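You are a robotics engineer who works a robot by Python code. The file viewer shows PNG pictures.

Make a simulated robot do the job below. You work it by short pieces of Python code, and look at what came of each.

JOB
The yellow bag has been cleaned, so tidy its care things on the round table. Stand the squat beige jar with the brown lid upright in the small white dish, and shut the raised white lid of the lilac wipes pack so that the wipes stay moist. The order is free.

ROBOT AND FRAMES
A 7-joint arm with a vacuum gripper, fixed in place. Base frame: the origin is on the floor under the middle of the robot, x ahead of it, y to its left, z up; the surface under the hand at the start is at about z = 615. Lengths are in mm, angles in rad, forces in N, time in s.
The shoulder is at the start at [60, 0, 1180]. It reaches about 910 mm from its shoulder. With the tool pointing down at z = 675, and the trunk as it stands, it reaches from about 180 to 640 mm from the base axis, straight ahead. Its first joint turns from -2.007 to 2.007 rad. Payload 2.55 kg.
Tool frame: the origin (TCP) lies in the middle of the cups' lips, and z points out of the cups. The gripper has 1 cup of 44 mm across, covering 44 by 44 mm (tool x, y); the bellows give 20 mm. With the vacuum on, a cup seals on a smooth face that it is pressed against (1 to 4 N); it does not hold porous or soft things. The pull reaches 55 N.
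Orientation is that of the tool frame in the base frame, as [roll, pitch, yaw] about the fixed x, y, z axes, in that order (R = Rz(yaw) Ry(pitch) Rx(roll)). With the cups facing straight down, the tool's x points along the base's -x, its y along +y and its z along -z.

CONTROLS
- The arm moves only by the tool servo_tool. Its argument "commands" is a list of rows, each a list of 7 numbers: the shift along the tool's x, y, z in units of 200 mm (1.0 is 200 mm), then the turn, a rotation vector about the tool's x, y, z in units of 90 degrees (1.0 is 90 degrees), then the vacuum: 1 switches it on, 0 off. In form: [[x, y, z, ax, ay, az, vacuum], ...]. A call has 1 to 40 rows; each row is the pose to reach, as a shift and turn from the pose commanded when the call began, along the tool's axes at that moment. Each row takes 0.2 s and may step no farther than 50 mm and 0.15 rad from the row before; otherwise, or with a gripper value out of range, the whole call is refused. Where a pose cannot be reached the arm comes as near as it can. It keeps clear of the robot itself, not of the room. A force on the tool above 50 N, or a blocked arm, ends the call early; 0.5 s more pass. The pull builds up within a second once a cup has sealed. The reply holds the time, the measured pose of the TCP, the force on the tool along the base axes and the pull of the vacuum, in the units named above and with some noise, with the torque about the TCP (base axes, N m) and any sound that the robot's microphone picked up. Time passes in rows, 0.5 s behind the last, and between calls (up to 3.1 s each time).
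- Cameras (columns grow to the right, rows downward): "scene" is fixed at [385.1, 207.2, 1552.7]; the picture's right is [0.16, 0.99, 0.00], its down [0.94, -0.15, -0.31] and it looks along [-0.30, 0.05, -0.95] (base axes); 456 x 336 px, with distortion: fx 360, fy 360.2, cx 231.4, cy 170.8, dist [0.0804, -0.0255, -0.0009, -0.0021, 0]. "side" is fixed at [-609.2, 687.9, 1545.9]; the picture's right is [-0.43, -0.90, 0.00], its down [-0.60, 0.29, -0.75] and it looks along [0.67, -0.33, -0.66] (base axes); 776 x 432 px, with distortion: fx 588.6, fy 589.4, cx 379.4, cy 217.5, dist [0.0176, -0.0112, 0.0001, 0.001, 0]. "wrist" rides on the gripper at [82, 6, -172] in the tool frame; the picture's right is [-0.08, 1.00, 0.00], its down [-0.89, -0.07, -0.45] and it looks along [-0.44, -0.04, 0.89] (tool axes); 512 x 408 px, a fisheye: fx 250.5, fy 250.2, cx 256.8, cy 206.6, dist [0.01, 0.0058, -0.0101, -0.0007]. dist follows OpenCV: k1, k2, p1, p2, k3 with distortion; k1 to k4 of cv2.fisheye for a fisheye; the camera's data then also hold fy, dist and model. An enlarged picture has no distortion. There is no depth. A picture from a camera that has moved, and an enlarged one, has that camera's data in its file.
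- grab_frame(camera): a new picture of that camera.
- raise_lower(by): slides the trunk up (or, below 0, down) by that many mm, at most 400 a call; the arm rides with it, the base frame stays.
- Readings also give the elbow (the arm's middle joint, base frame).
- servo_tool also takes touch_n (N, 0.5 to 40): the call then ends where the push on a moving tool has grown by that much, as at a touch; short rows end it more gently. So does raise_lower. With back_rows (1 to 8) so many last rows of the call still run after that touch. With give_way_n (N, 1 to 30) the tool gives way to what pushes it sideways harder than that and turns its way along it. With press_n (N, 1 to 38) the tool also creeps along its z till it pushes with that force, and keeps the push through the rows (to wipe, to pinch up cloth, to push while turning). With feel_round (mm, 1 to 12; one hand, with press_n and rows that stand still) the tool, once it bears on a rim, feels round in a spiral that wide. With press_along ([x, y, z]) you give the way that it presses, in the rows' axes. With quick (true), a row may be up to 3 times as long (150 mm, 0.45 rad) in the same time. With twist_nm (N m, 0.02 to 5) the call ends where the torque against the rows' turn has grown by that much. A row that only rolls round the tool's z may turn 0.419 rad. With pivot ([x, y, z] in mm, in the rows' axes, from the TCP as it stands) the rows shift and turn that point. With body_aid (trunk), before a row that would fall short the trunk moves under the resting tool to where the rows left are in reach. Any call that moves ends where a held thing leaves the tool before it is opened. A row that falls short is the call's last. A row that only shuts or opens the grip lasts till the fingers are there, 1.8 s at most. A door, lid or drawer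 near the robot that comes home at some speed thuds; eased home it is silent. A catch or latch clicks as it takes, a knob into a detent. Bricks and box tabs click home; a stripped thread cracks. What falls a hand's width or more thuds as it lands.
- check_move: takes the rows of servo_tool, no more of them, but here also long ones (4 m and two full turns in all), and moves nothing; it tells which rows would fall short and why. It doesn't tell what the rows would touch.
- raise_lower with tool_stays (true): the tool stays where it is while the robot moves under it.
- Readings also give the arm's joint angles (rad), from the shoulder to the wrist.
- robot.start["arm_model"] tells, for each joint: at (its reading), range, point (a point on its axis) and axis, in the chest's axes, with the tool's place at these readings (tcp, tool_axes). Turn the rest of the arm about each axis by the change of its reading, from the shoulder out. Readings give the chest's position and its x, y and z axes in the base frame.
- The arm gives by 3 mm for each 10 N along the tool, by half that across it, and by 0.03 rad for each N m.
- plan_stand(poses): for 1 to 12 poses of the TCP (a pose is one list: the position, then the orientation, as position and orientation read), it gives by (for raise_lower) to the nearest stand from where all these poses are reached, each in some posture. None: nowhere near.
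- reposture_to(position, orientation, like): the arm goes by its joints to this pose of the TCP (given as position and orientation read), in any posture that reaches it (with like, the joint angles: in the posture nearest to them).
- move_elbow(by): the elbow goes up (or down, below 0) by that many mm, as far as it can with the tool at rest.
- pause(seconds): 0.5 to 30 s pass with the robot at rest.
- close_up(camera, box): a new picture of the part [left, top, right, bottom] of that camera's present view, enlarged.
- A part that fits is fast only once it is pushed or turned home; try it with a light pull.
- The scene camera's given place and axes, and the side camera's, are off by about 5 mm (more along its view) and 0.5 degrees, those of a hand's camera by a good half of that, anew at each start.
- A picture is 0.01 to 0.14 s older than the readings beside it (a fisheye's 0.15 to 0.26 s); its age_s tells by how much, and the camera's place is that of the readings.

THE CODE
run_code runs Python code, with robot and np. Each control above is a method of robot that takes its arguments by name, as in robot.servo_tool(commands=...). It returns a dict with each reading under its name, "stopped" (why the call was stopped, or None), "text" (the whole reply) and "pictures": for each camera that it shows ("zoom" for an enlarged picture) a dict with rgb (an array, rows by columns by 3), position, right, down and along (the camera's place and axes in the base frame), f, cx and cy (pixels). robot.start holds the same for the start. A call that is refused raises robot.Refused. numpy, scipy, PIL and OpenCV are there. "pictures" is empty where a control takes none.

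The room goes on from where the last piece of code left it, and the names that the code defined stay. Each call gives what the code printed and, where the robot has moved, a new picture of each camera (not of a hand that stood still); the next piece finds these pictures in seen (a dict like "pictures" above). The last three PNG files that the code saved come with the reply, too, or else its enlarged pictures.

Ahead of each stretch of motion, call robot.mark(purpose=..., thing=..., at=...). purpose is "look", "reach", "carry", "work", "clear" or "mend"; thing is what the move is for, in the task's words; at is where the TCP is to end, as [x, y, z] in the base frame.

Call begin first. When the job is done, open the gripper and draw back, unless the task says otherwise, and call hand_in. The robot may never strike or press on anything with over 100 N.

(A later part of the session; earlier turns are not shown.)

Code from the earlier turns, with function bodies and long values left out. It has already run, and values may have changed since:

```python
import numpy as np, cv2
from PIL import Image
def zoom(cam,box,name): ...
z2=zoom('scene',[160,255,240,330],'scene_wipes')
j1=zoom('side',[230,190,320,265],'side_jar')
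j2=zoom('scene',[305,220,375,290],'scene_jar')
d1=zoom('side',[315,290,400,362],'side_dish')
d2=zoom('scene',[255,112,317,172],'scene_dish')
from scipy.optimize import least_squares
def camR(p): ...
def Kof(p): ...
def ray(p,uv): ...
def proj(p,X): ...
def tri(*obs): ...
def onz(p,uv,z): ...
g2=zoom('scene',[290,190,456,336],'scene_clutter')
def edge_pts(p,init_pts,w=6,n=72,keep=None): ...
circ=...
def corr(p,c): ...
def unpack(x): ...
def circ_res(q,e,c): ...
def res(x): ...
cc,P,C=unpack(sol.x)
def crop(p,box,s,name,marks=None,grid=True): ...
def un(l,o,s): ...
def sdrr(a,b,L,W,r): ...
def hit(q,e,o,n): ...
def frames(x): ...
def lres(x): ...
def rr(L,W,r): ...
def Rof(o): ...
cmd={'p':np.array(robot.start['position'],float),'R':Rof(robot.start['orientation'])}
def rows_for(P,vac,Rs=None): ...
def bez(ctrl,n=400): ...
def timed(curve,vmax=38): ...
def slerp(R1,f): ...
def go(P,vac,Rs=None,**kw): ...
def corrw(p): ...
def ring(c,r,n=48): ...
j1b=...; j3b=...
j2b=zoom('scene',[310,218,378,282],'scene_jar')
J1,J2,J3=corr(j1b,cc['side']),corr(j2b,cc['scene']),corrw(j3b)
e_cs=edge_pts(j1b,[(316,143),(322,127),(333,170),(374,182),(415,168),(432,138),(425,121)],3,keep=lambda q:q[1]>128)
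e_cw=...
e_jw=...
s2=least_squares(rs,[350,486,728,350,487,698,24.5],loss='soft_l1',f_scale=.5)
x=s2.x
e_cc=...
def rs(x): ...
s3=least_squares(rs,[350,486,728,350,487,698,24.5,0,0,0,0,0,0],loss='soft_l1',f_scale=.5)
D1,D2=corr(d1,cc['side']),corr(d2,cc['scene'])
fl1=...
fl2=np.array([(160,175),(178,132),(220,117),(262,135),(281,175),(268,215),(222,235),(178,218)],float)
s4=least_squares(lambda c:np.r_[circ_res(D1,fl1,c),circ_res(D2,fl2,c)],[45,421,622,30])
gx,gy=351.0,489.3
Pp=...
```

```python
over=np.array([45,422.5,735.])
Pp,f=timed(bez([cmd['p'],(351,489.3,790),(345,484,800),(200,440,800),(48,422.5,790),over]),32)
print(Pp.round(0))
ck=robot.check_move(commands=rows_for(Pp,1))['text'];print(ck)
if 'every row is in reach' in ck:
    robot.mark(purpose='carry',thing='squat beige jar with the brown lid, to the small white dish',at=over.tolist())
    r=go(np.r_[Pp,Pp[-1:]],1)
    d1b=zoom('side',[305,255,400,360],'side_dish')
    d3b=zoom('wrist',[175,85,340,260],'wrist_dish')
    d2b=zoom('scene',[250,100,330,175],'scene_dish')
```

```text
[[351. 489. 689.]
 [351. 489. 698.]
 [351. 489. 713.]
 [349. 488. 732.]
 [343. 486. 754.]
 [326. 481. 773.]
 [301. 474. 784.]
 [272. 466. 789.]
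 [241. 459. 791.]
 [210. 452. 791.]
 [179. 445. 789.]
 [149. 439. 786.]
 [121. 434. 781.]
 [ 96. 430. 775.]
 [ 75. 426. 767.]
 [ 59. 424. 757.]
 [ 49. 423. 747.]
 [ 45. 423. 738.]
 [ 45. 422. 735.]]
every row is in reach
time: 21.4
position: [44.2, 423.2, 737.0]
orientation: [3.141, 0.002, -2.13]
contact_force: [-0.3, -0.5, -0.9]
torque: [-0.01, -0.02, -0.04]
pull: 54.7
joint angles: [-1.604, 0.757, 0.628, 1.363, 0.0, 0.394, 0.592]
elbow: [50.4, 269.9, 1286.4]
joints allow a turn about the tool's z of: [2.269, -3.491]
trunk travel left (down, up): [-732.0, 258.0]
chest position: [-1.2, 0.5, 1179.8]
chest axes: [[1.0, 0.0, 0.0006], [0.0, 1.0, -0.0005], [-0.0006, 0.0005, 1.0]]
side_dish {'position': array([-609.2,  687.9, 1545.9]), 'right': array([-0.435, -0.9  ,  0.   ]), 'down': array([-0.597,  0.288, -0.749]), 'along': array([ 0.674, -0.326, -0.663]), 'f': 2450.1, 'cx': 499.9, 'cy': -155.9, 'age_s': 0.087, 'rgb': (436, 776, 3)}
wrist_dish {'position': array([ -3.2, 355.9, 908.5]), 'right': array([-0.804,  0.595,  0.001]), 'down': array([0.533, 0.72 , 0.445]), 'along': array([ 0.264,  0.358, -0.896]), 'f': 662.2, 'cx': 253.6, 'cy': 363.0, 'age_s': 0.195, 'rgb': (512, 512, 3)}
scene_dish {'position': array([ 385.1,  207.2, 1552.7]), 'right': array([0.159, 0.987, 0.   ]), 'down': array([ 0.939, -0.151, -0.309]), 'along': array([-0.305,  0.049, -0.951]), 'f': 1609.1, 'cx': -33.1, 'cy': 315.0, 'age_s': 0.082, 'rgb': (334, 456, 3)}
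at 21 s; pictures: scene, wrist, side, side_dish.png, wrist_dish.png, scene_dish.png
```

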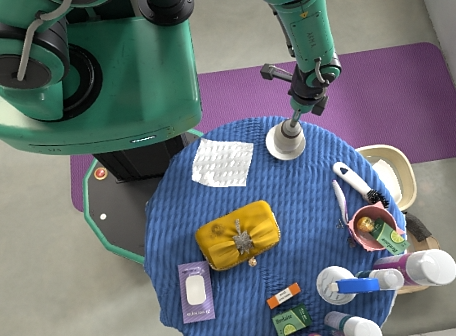

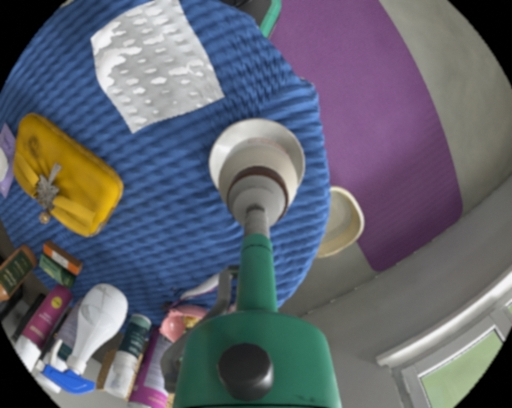

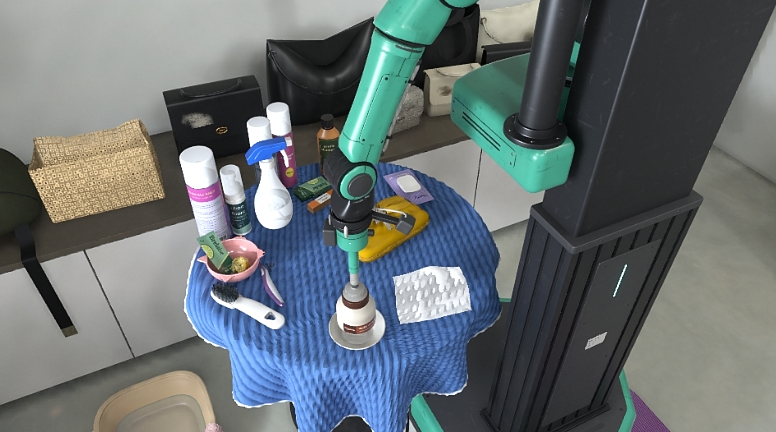

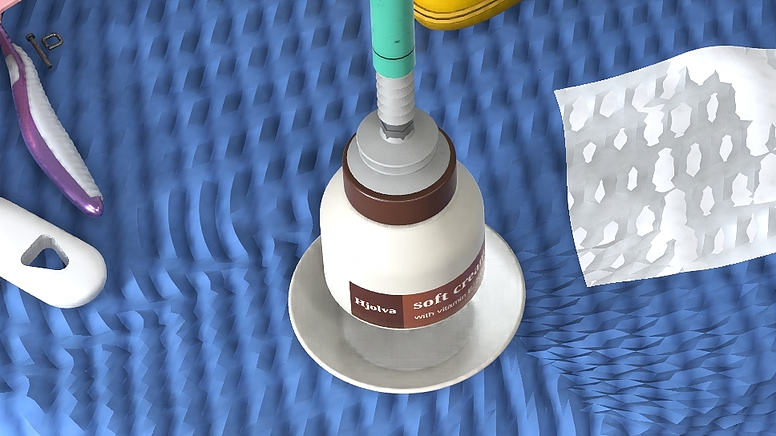

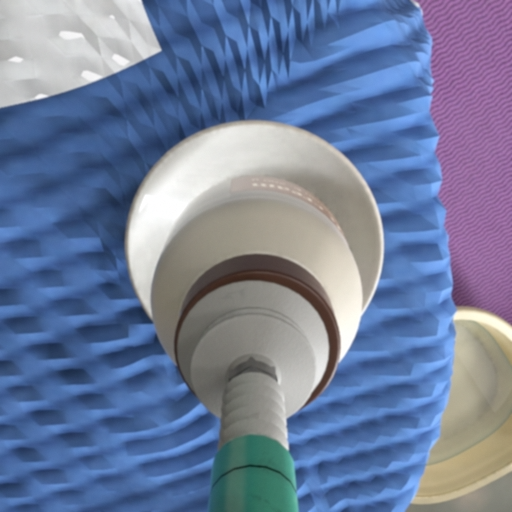

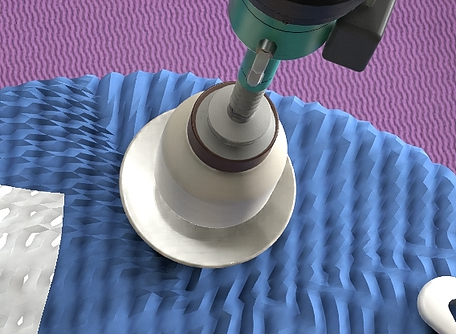

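```python
d1c=zoom('side',[320,278,392,353],'side_dish')
d2c=zoom('scene',[258,110,316,166],'scene_dish')
A1,A2,A3=corr(d1c,cc['side']),corr(d2c,cc['scene']),corrw(d3b)
def conv(pa,pb,uv): return (np.array(uv,float)-[pa['cx'],pa['cy']])/pa['f']*pb['f']+[pb['cx'],pb['cy']]
ej1=edge_pts(d1c,conv(d1b,d1c,[(342,163),(352,137),(360,191),(398,202),(440,188),(456,160),(445,133)]),3,keep=lambda q:q[1]>conv(d1b,d1c,[(0,140)])[0,1])
ej2=edge_pts(d2c,conv(d2b,d2c,[(191,120),(203,92),(225,82),(203,148),(235,161),(267,149),(279,122),(270,98)]),3,keep=lambda q:q[1]>conv(d2b,d2c,[(0,95)])[0,1])
ej3=edge_pts(d3b,[(174,345),(198,294),(257,270),(318,294),(340,348),(318,397),(190,392)],3,keep=lambda q:q[1]<385)
ed3=edge_pts(d3b,[(125,245),(160,160),(255,120),(350,162),(384,248),(366,305),(148,315)],4,keep=lambda q:q[1]<300)
def rs(x):
    jar=[*x[:3],x[3]];dish=x[4:8]
    a=corr(A3,np.r_[x[8:11],0,0,0]);t=np.r_[x[11:14],0,0,0]
    return np.r_[circ_res(A1,ej1,jar),circ_res(corr(A2,t),ej2,jar),circ_res(a,ej3,jar),circ_res(D1,circ['dish'][0][2],dish),circ_res(corr(D2,t),circ['dish'][1][2],dish),circ_res(a,ed3,dish),x[8:14]*.2]
s5=least_squares(rs,[45,421,737,24.4,*C['dish'],0,0,0,0,0,0],loss='soft_l1',f_scale=.5);x=s5.x;print(x,s5.fun.std(),'dish-jar',x[4:7]-x[:3])
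for q,box,s,nm in((A1,(200,0,600,436),2,'a.png'),(corr(A2,np.r_[x[11:14],0,0,0]),(90,10,370,334),2,'b.png'),(corr(A3,np.r_[x[8:11],0,0,0]),(100,100,410,450),2,'c.png')):
    crop(q,box,s,nm,[((0,255,0),proj(q,ring(x[:3],x[3]))),((255,0,0),proj(q,ring(x[4:7],x[7]))),((0,0,255),proj(q,ring(x[:3]-[0,0,69],35)))])
```

```text
side_dish {'position': array([-609.2,  687.9, 1545.9]), 'right': array([-0.435, -0.9  ,  0.   ]), 'down': array([-0.597,  0.288, -0.749]), 'along': array([ 0.674, -0.326, -0.663]), 'f': 3428.5, 'cx': 524.1, 'cy': -351.8, 'age_s': 0.087, 'rgb': (436, 776, 3)}
scene_dish {'position': array([ 385.1,  207.2, 1552.7]), 'right': array([0.159, 0.987, 0.   ]), 'down': array([ 0.939, -0.151, -0.309]), 'along': array([-0.305,  0.049, -0.951]), 'f': 2154.8, 'cx': -104.1, 'cy': 362.5, 'age_s': 0.082, 'rgb': (334, 456, 3)}
[ 44.58  421.639 739.445  24.385  44.384 421.201 645.398  53.821  -0.985   0.47    3.451   0.819  -0.599   3.351] 0.42139660160686065 dish-jar [ -0.195  -0.438 -94.047]
at 21 s; pictures: a.png, b.png, c.png
```

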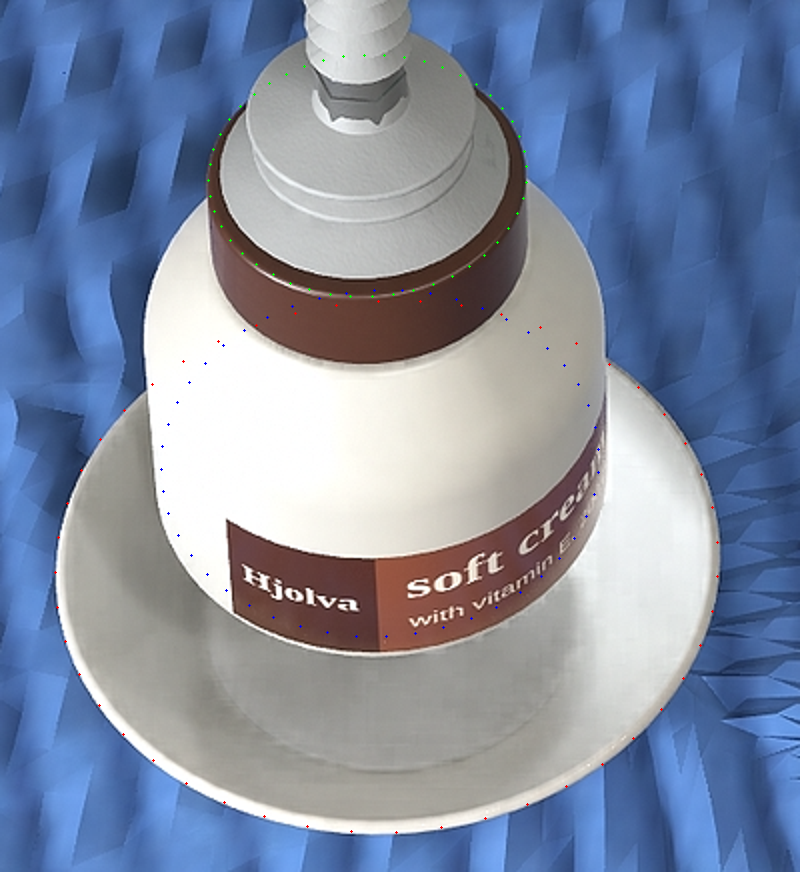

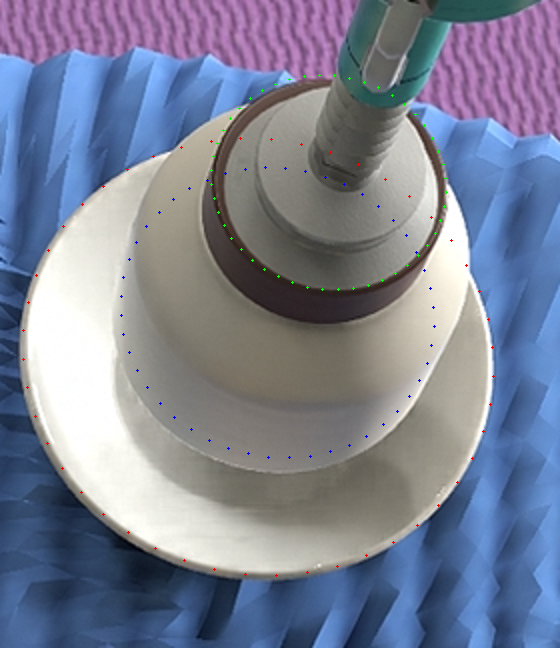

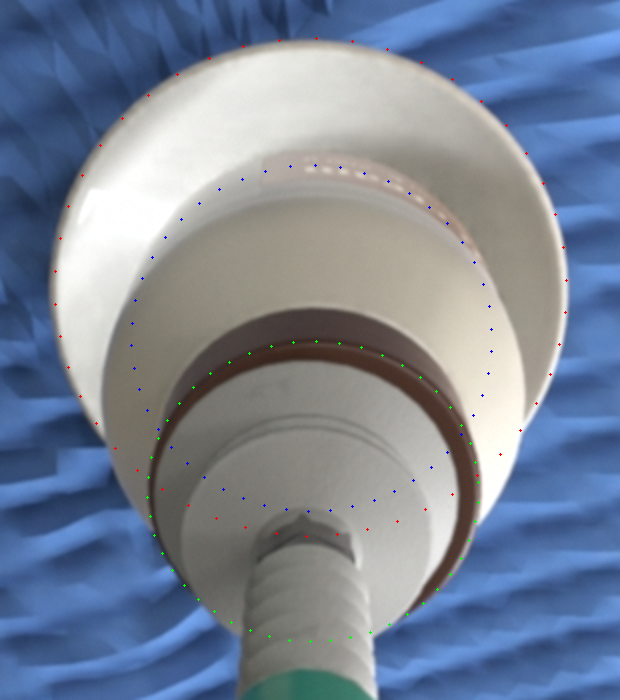

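```python
px,py=44.8,422.2
robot.mark(purpose='carry',thing='squat beige jar with the brown lid, into the small white dish',at=[px,py,701])
zs=[731,726,721,716,712,709]+list(np.arange(707,691,-1.3))
r=go(np.array([(px,py,z) for z in zs]),1,touch_n=3.5)
d1d=zoom('side',[320,278,392,353],'side_dish')
d2d=zoom('scene',[258,110,316,166],'scene_dish')
d3d=zoom('wrist',[175,85,340,260],'wrist_dish')
```

```text
time: 24.6
position: [44.2, 422.4, 704.9]
orientation: [-3.14, 0.002, -2.13]
contact_force: [0.1, -0.8, 0.2]
torque: [-0.01, -0.01, 0.01]
pull: 55.0
joint angles: [-1.606, 0.853, 0.632, 1.297, -0.002, 0.36, 0.595]
elbow: [50.4, 276.3, 1259.3]
joints allow a turn about the tool's z of: [2.269, -3.491]
trunk travel left (down, up): [-732.0, 258.0]
chest position: [-1.2, 0.5, 1179.8]
chest axes: [[1.0, 0.0, 0.0006], [0.0, 1.0, -0.0005], [-0.0006, 0.0005, 1.0]]
stopped in row 14: the force on the tool changed by as much as was asked; the commanded pose now lies on the row's line, as far along as the tool got
side_dish {'position': array([-609.2,  687.9, 1545.9]), 'right': array([-0.435, -0.9  ,  0.   ]), 'down': array([-0.597,  0.288, -0.749]), 'along': array([ 0.674, -0.326, -0.663]), 'f': 3428.5, 'cx': 524.1, 'cy': -351.8, 'age_s': 0.082, 'rgb': (436, 776, 3)}
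scene_dish {'position': array([ 385.1,  207.2, 1552.7]), 'right': array([0.159, 0.987, 0.   ]), 'down': array([ 0.939, -0.151, -0.309]), 'along': array([-0.305,  0.049, -0.951]), 'f': 2154.8, 'cx': -104.1, 'cy': 362.5, 'age_s': 0.078, 'rgb': (334, 456, 3)}
wrist_dish {'position': array([ -2.9, 356.7, 877.5]), 'right': array([-0.803,  0.595, -0.001]), 'down': array([0.533, 0.719, 0.446]), 'along': array([ 0.266,  0.358, -0.895]), 'f': 662.2, 'cx': 253.6, 'cy': 363.0, 'age_s': 0.19, 'rgb': (512, 512, 3)}
at 25 s; pictures: scene, wrist, side, side_dish.png, scene_dish.png, wrist_dish.png
```

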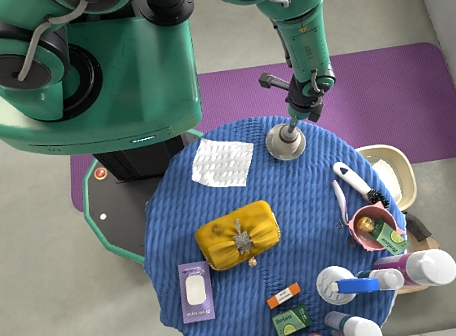

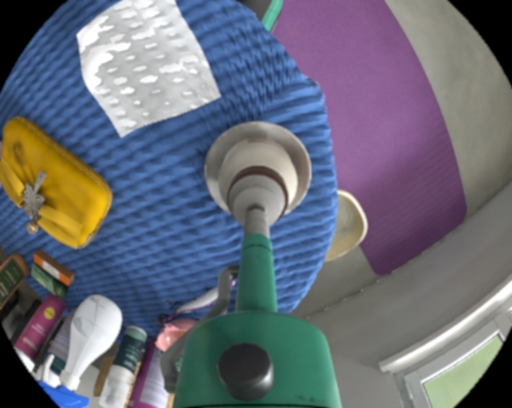

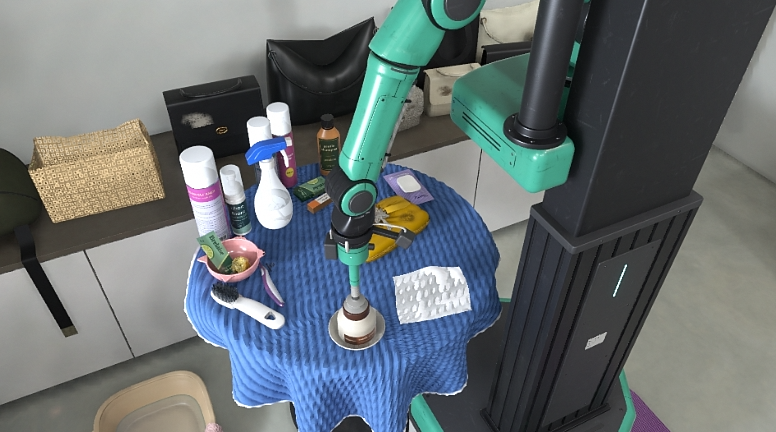

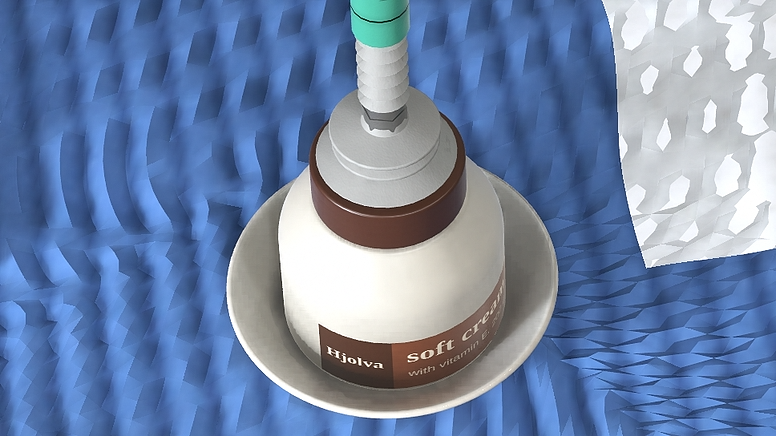

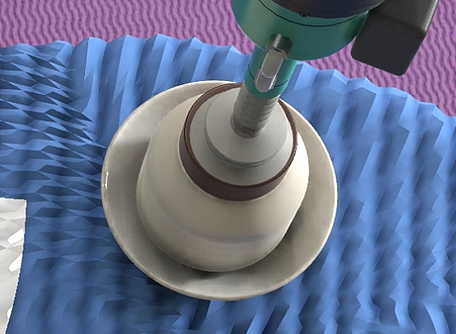

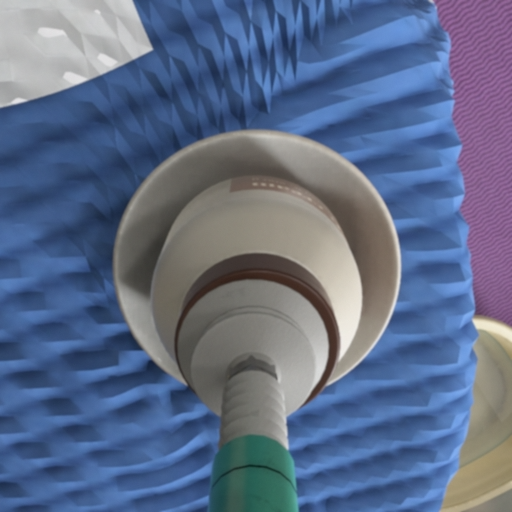

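```python
end=cmd['p']+[0,0,125]
robot.mark(purpose='clear',thing='squat beige jar in the small white dish',at=end.tolist())
r=go(np.array([cmd['p']]*2),0)
if r['pull']<2:
    Pp,f=timed(bez([cmd['p'],end]),28)
    r=go(Pp,0)
d1e=zoom('side',[320,278,392,353],'side_dish')
d2e=zoom('scene',[258,110,316,166],'scene_dish')
z1f=zoom('side',[370,150,450,215],'side_wipes')
```

```text
time: 25.5
position: [45.1, 421.8, 704.0]
orientation: [-3.14, 0.002, -2.13]
contact_force: [0.0, 0.2, 1.3]
mean force: [-0.17, -0.4, 0.24]
torque: [0.03, 0.0, 0.03]
pull: 0.0
joint angles: [-1.606, 0.845, 0.637, 1.307, -0.003, 0.351, 0.595]
elbow: [49.2, 278.1, 1261.4]
joints allow a turn about the tool's z of: [2.269, -3.491]
trunk travel left (down, up): [-732.0, 258.0]
chest position: [-1.7, 3.1, 1180.3]
chest axes: [[1.0, 0.0, 0.0007], [0.0, 1.0, -0.0028], [-0.0007, 0.0028, 1.0]]
time: 27.9
position: [44.6, 422.0, 828.5]
orientation: [-3.14, 0.002, -2.13]
contact_force: [0.0, -0.1, 0.1]
torque: [0.03, 0.03, -0.01]
pull: 0.1
joint angles: [-1.607, 0.497, 0.59, 1.529, -0.002, 0.525, 0.597]
elbow: [52.7, 229.0, 1361.6]
joints allow a turn about the tool's z of: [2.269, -3.491]
trunk travel left (down, up): [-732.0, 258.0]
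chest position: [-1.7, 3.1, 1180.3]
chest axes: [[1.0, 0.0, 0.0008], [0.0, 1.0, -0.0029], [-0.0008, 0.0029, 1.0]]
side_dish {'position': array([-609.2,  687.9, 1545.9]), 'right': array([-0.435, -0.9  ,  0.   ]), 'down': array([-0.597,  0.288, -0.749]), 'along': array([ 0.674, -0.326, -0.663]), 'f': 3428.5, 'cx': 524.1, 'cy': -351.8, 'age_s': 0.072, 'rgb': (436, 776, 3)}
scene_dish {'position': array([ 385.1,  207.2, 1552.7]), 'right': array([0.159, 0.987, 0.   ]), 'down': array([ 0.939, -0.151, -0.309]), 'along': array([-0.305,  0.049, -0.951]), 'f': 2154.8, 'cx': -104.1, 'cy': 362.5, 'age_s': 0.1, 'rgb': (334, 456, 3)}
side_wipes {'position': array([-609.2,  687.9, 1545.9]), 'right': array([-0.435, -0.9  ,  0.   ]), 'down': array([-0.597,  0.288, -0.749]), 'along': array([ 0.674, -0.326, -0.663]), 'f': 3951.7, 'cx': 182.8, 'cy': 452.5, 'age_s': 0.072, 'rgb': (436, 776, 3)}
at 28 s; pictures: scene, wrist, side, side_dish.png, scene_dish.png, side_wipes.png
```

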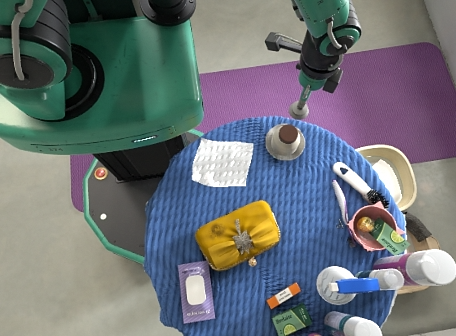

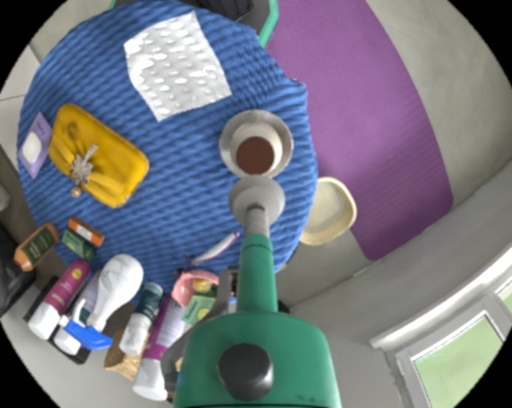

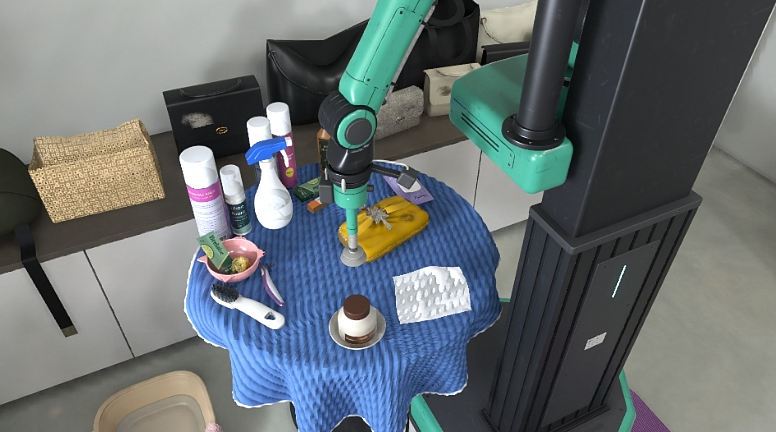

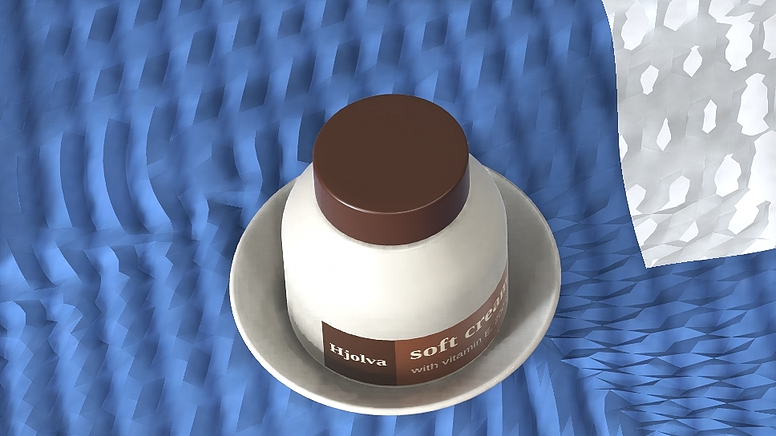

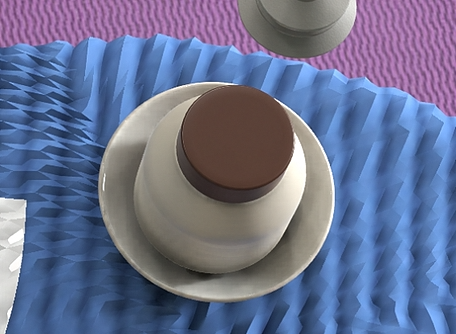

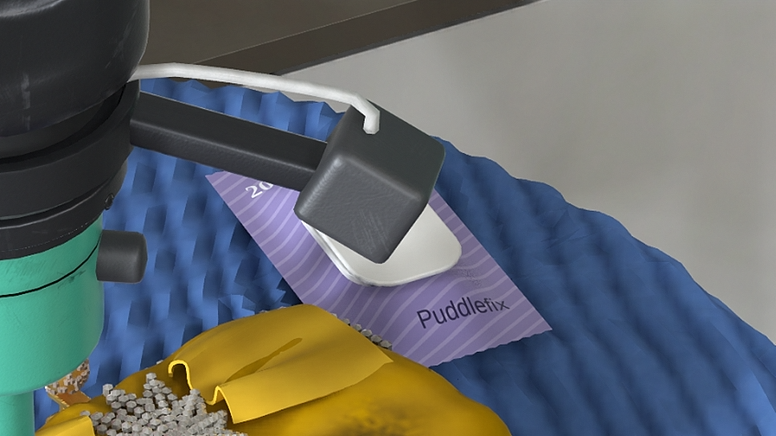

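```python
g2e=robot.close_up(camera='scene',box=[290,190,456,336])['pictures']['zoom']
z2e=robot.close_up(camera='scene',box=[160,255,240,330])['pictures']['zoom']
w=robot.close_up(camera='wrist',box=[10,115,60,175])['pictures']['zoom']
Image.fromarray(np.hstack([g2['rgb'],g2e['rgb']])).save('a.png')
Image.fromarray(np.hstack([z2['rgb'],z2e['rgb']])).save('b.png')
Image.fromarray(w['rgb']).save('c.png')
```

```text
at 28 s; pictures: a.png, b.png, c.png
```

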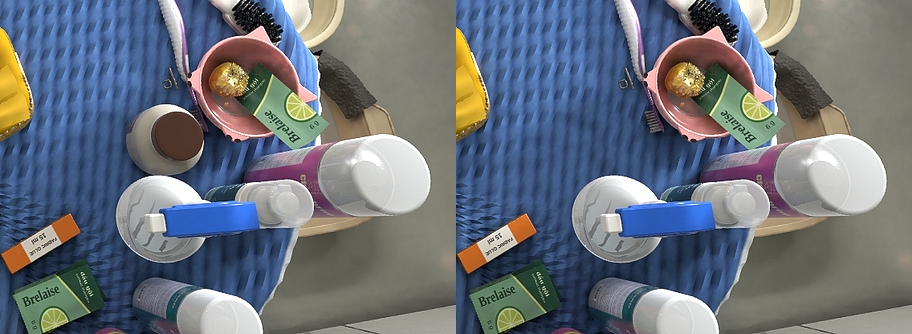

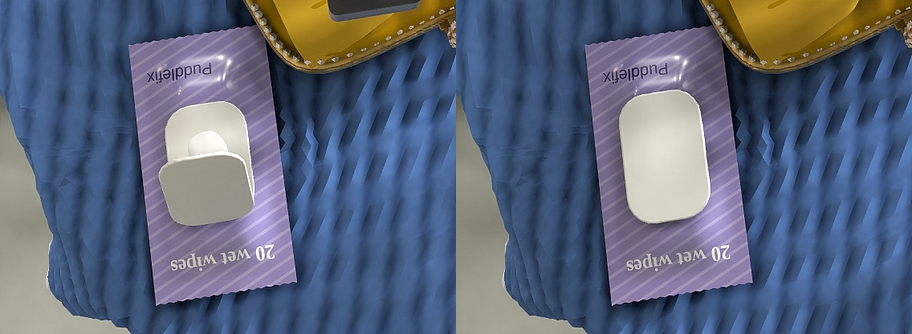

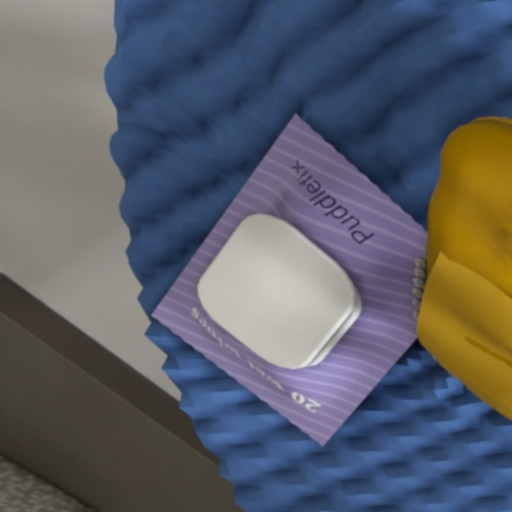

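Request:
hand_in()

```text
Handed in.
```

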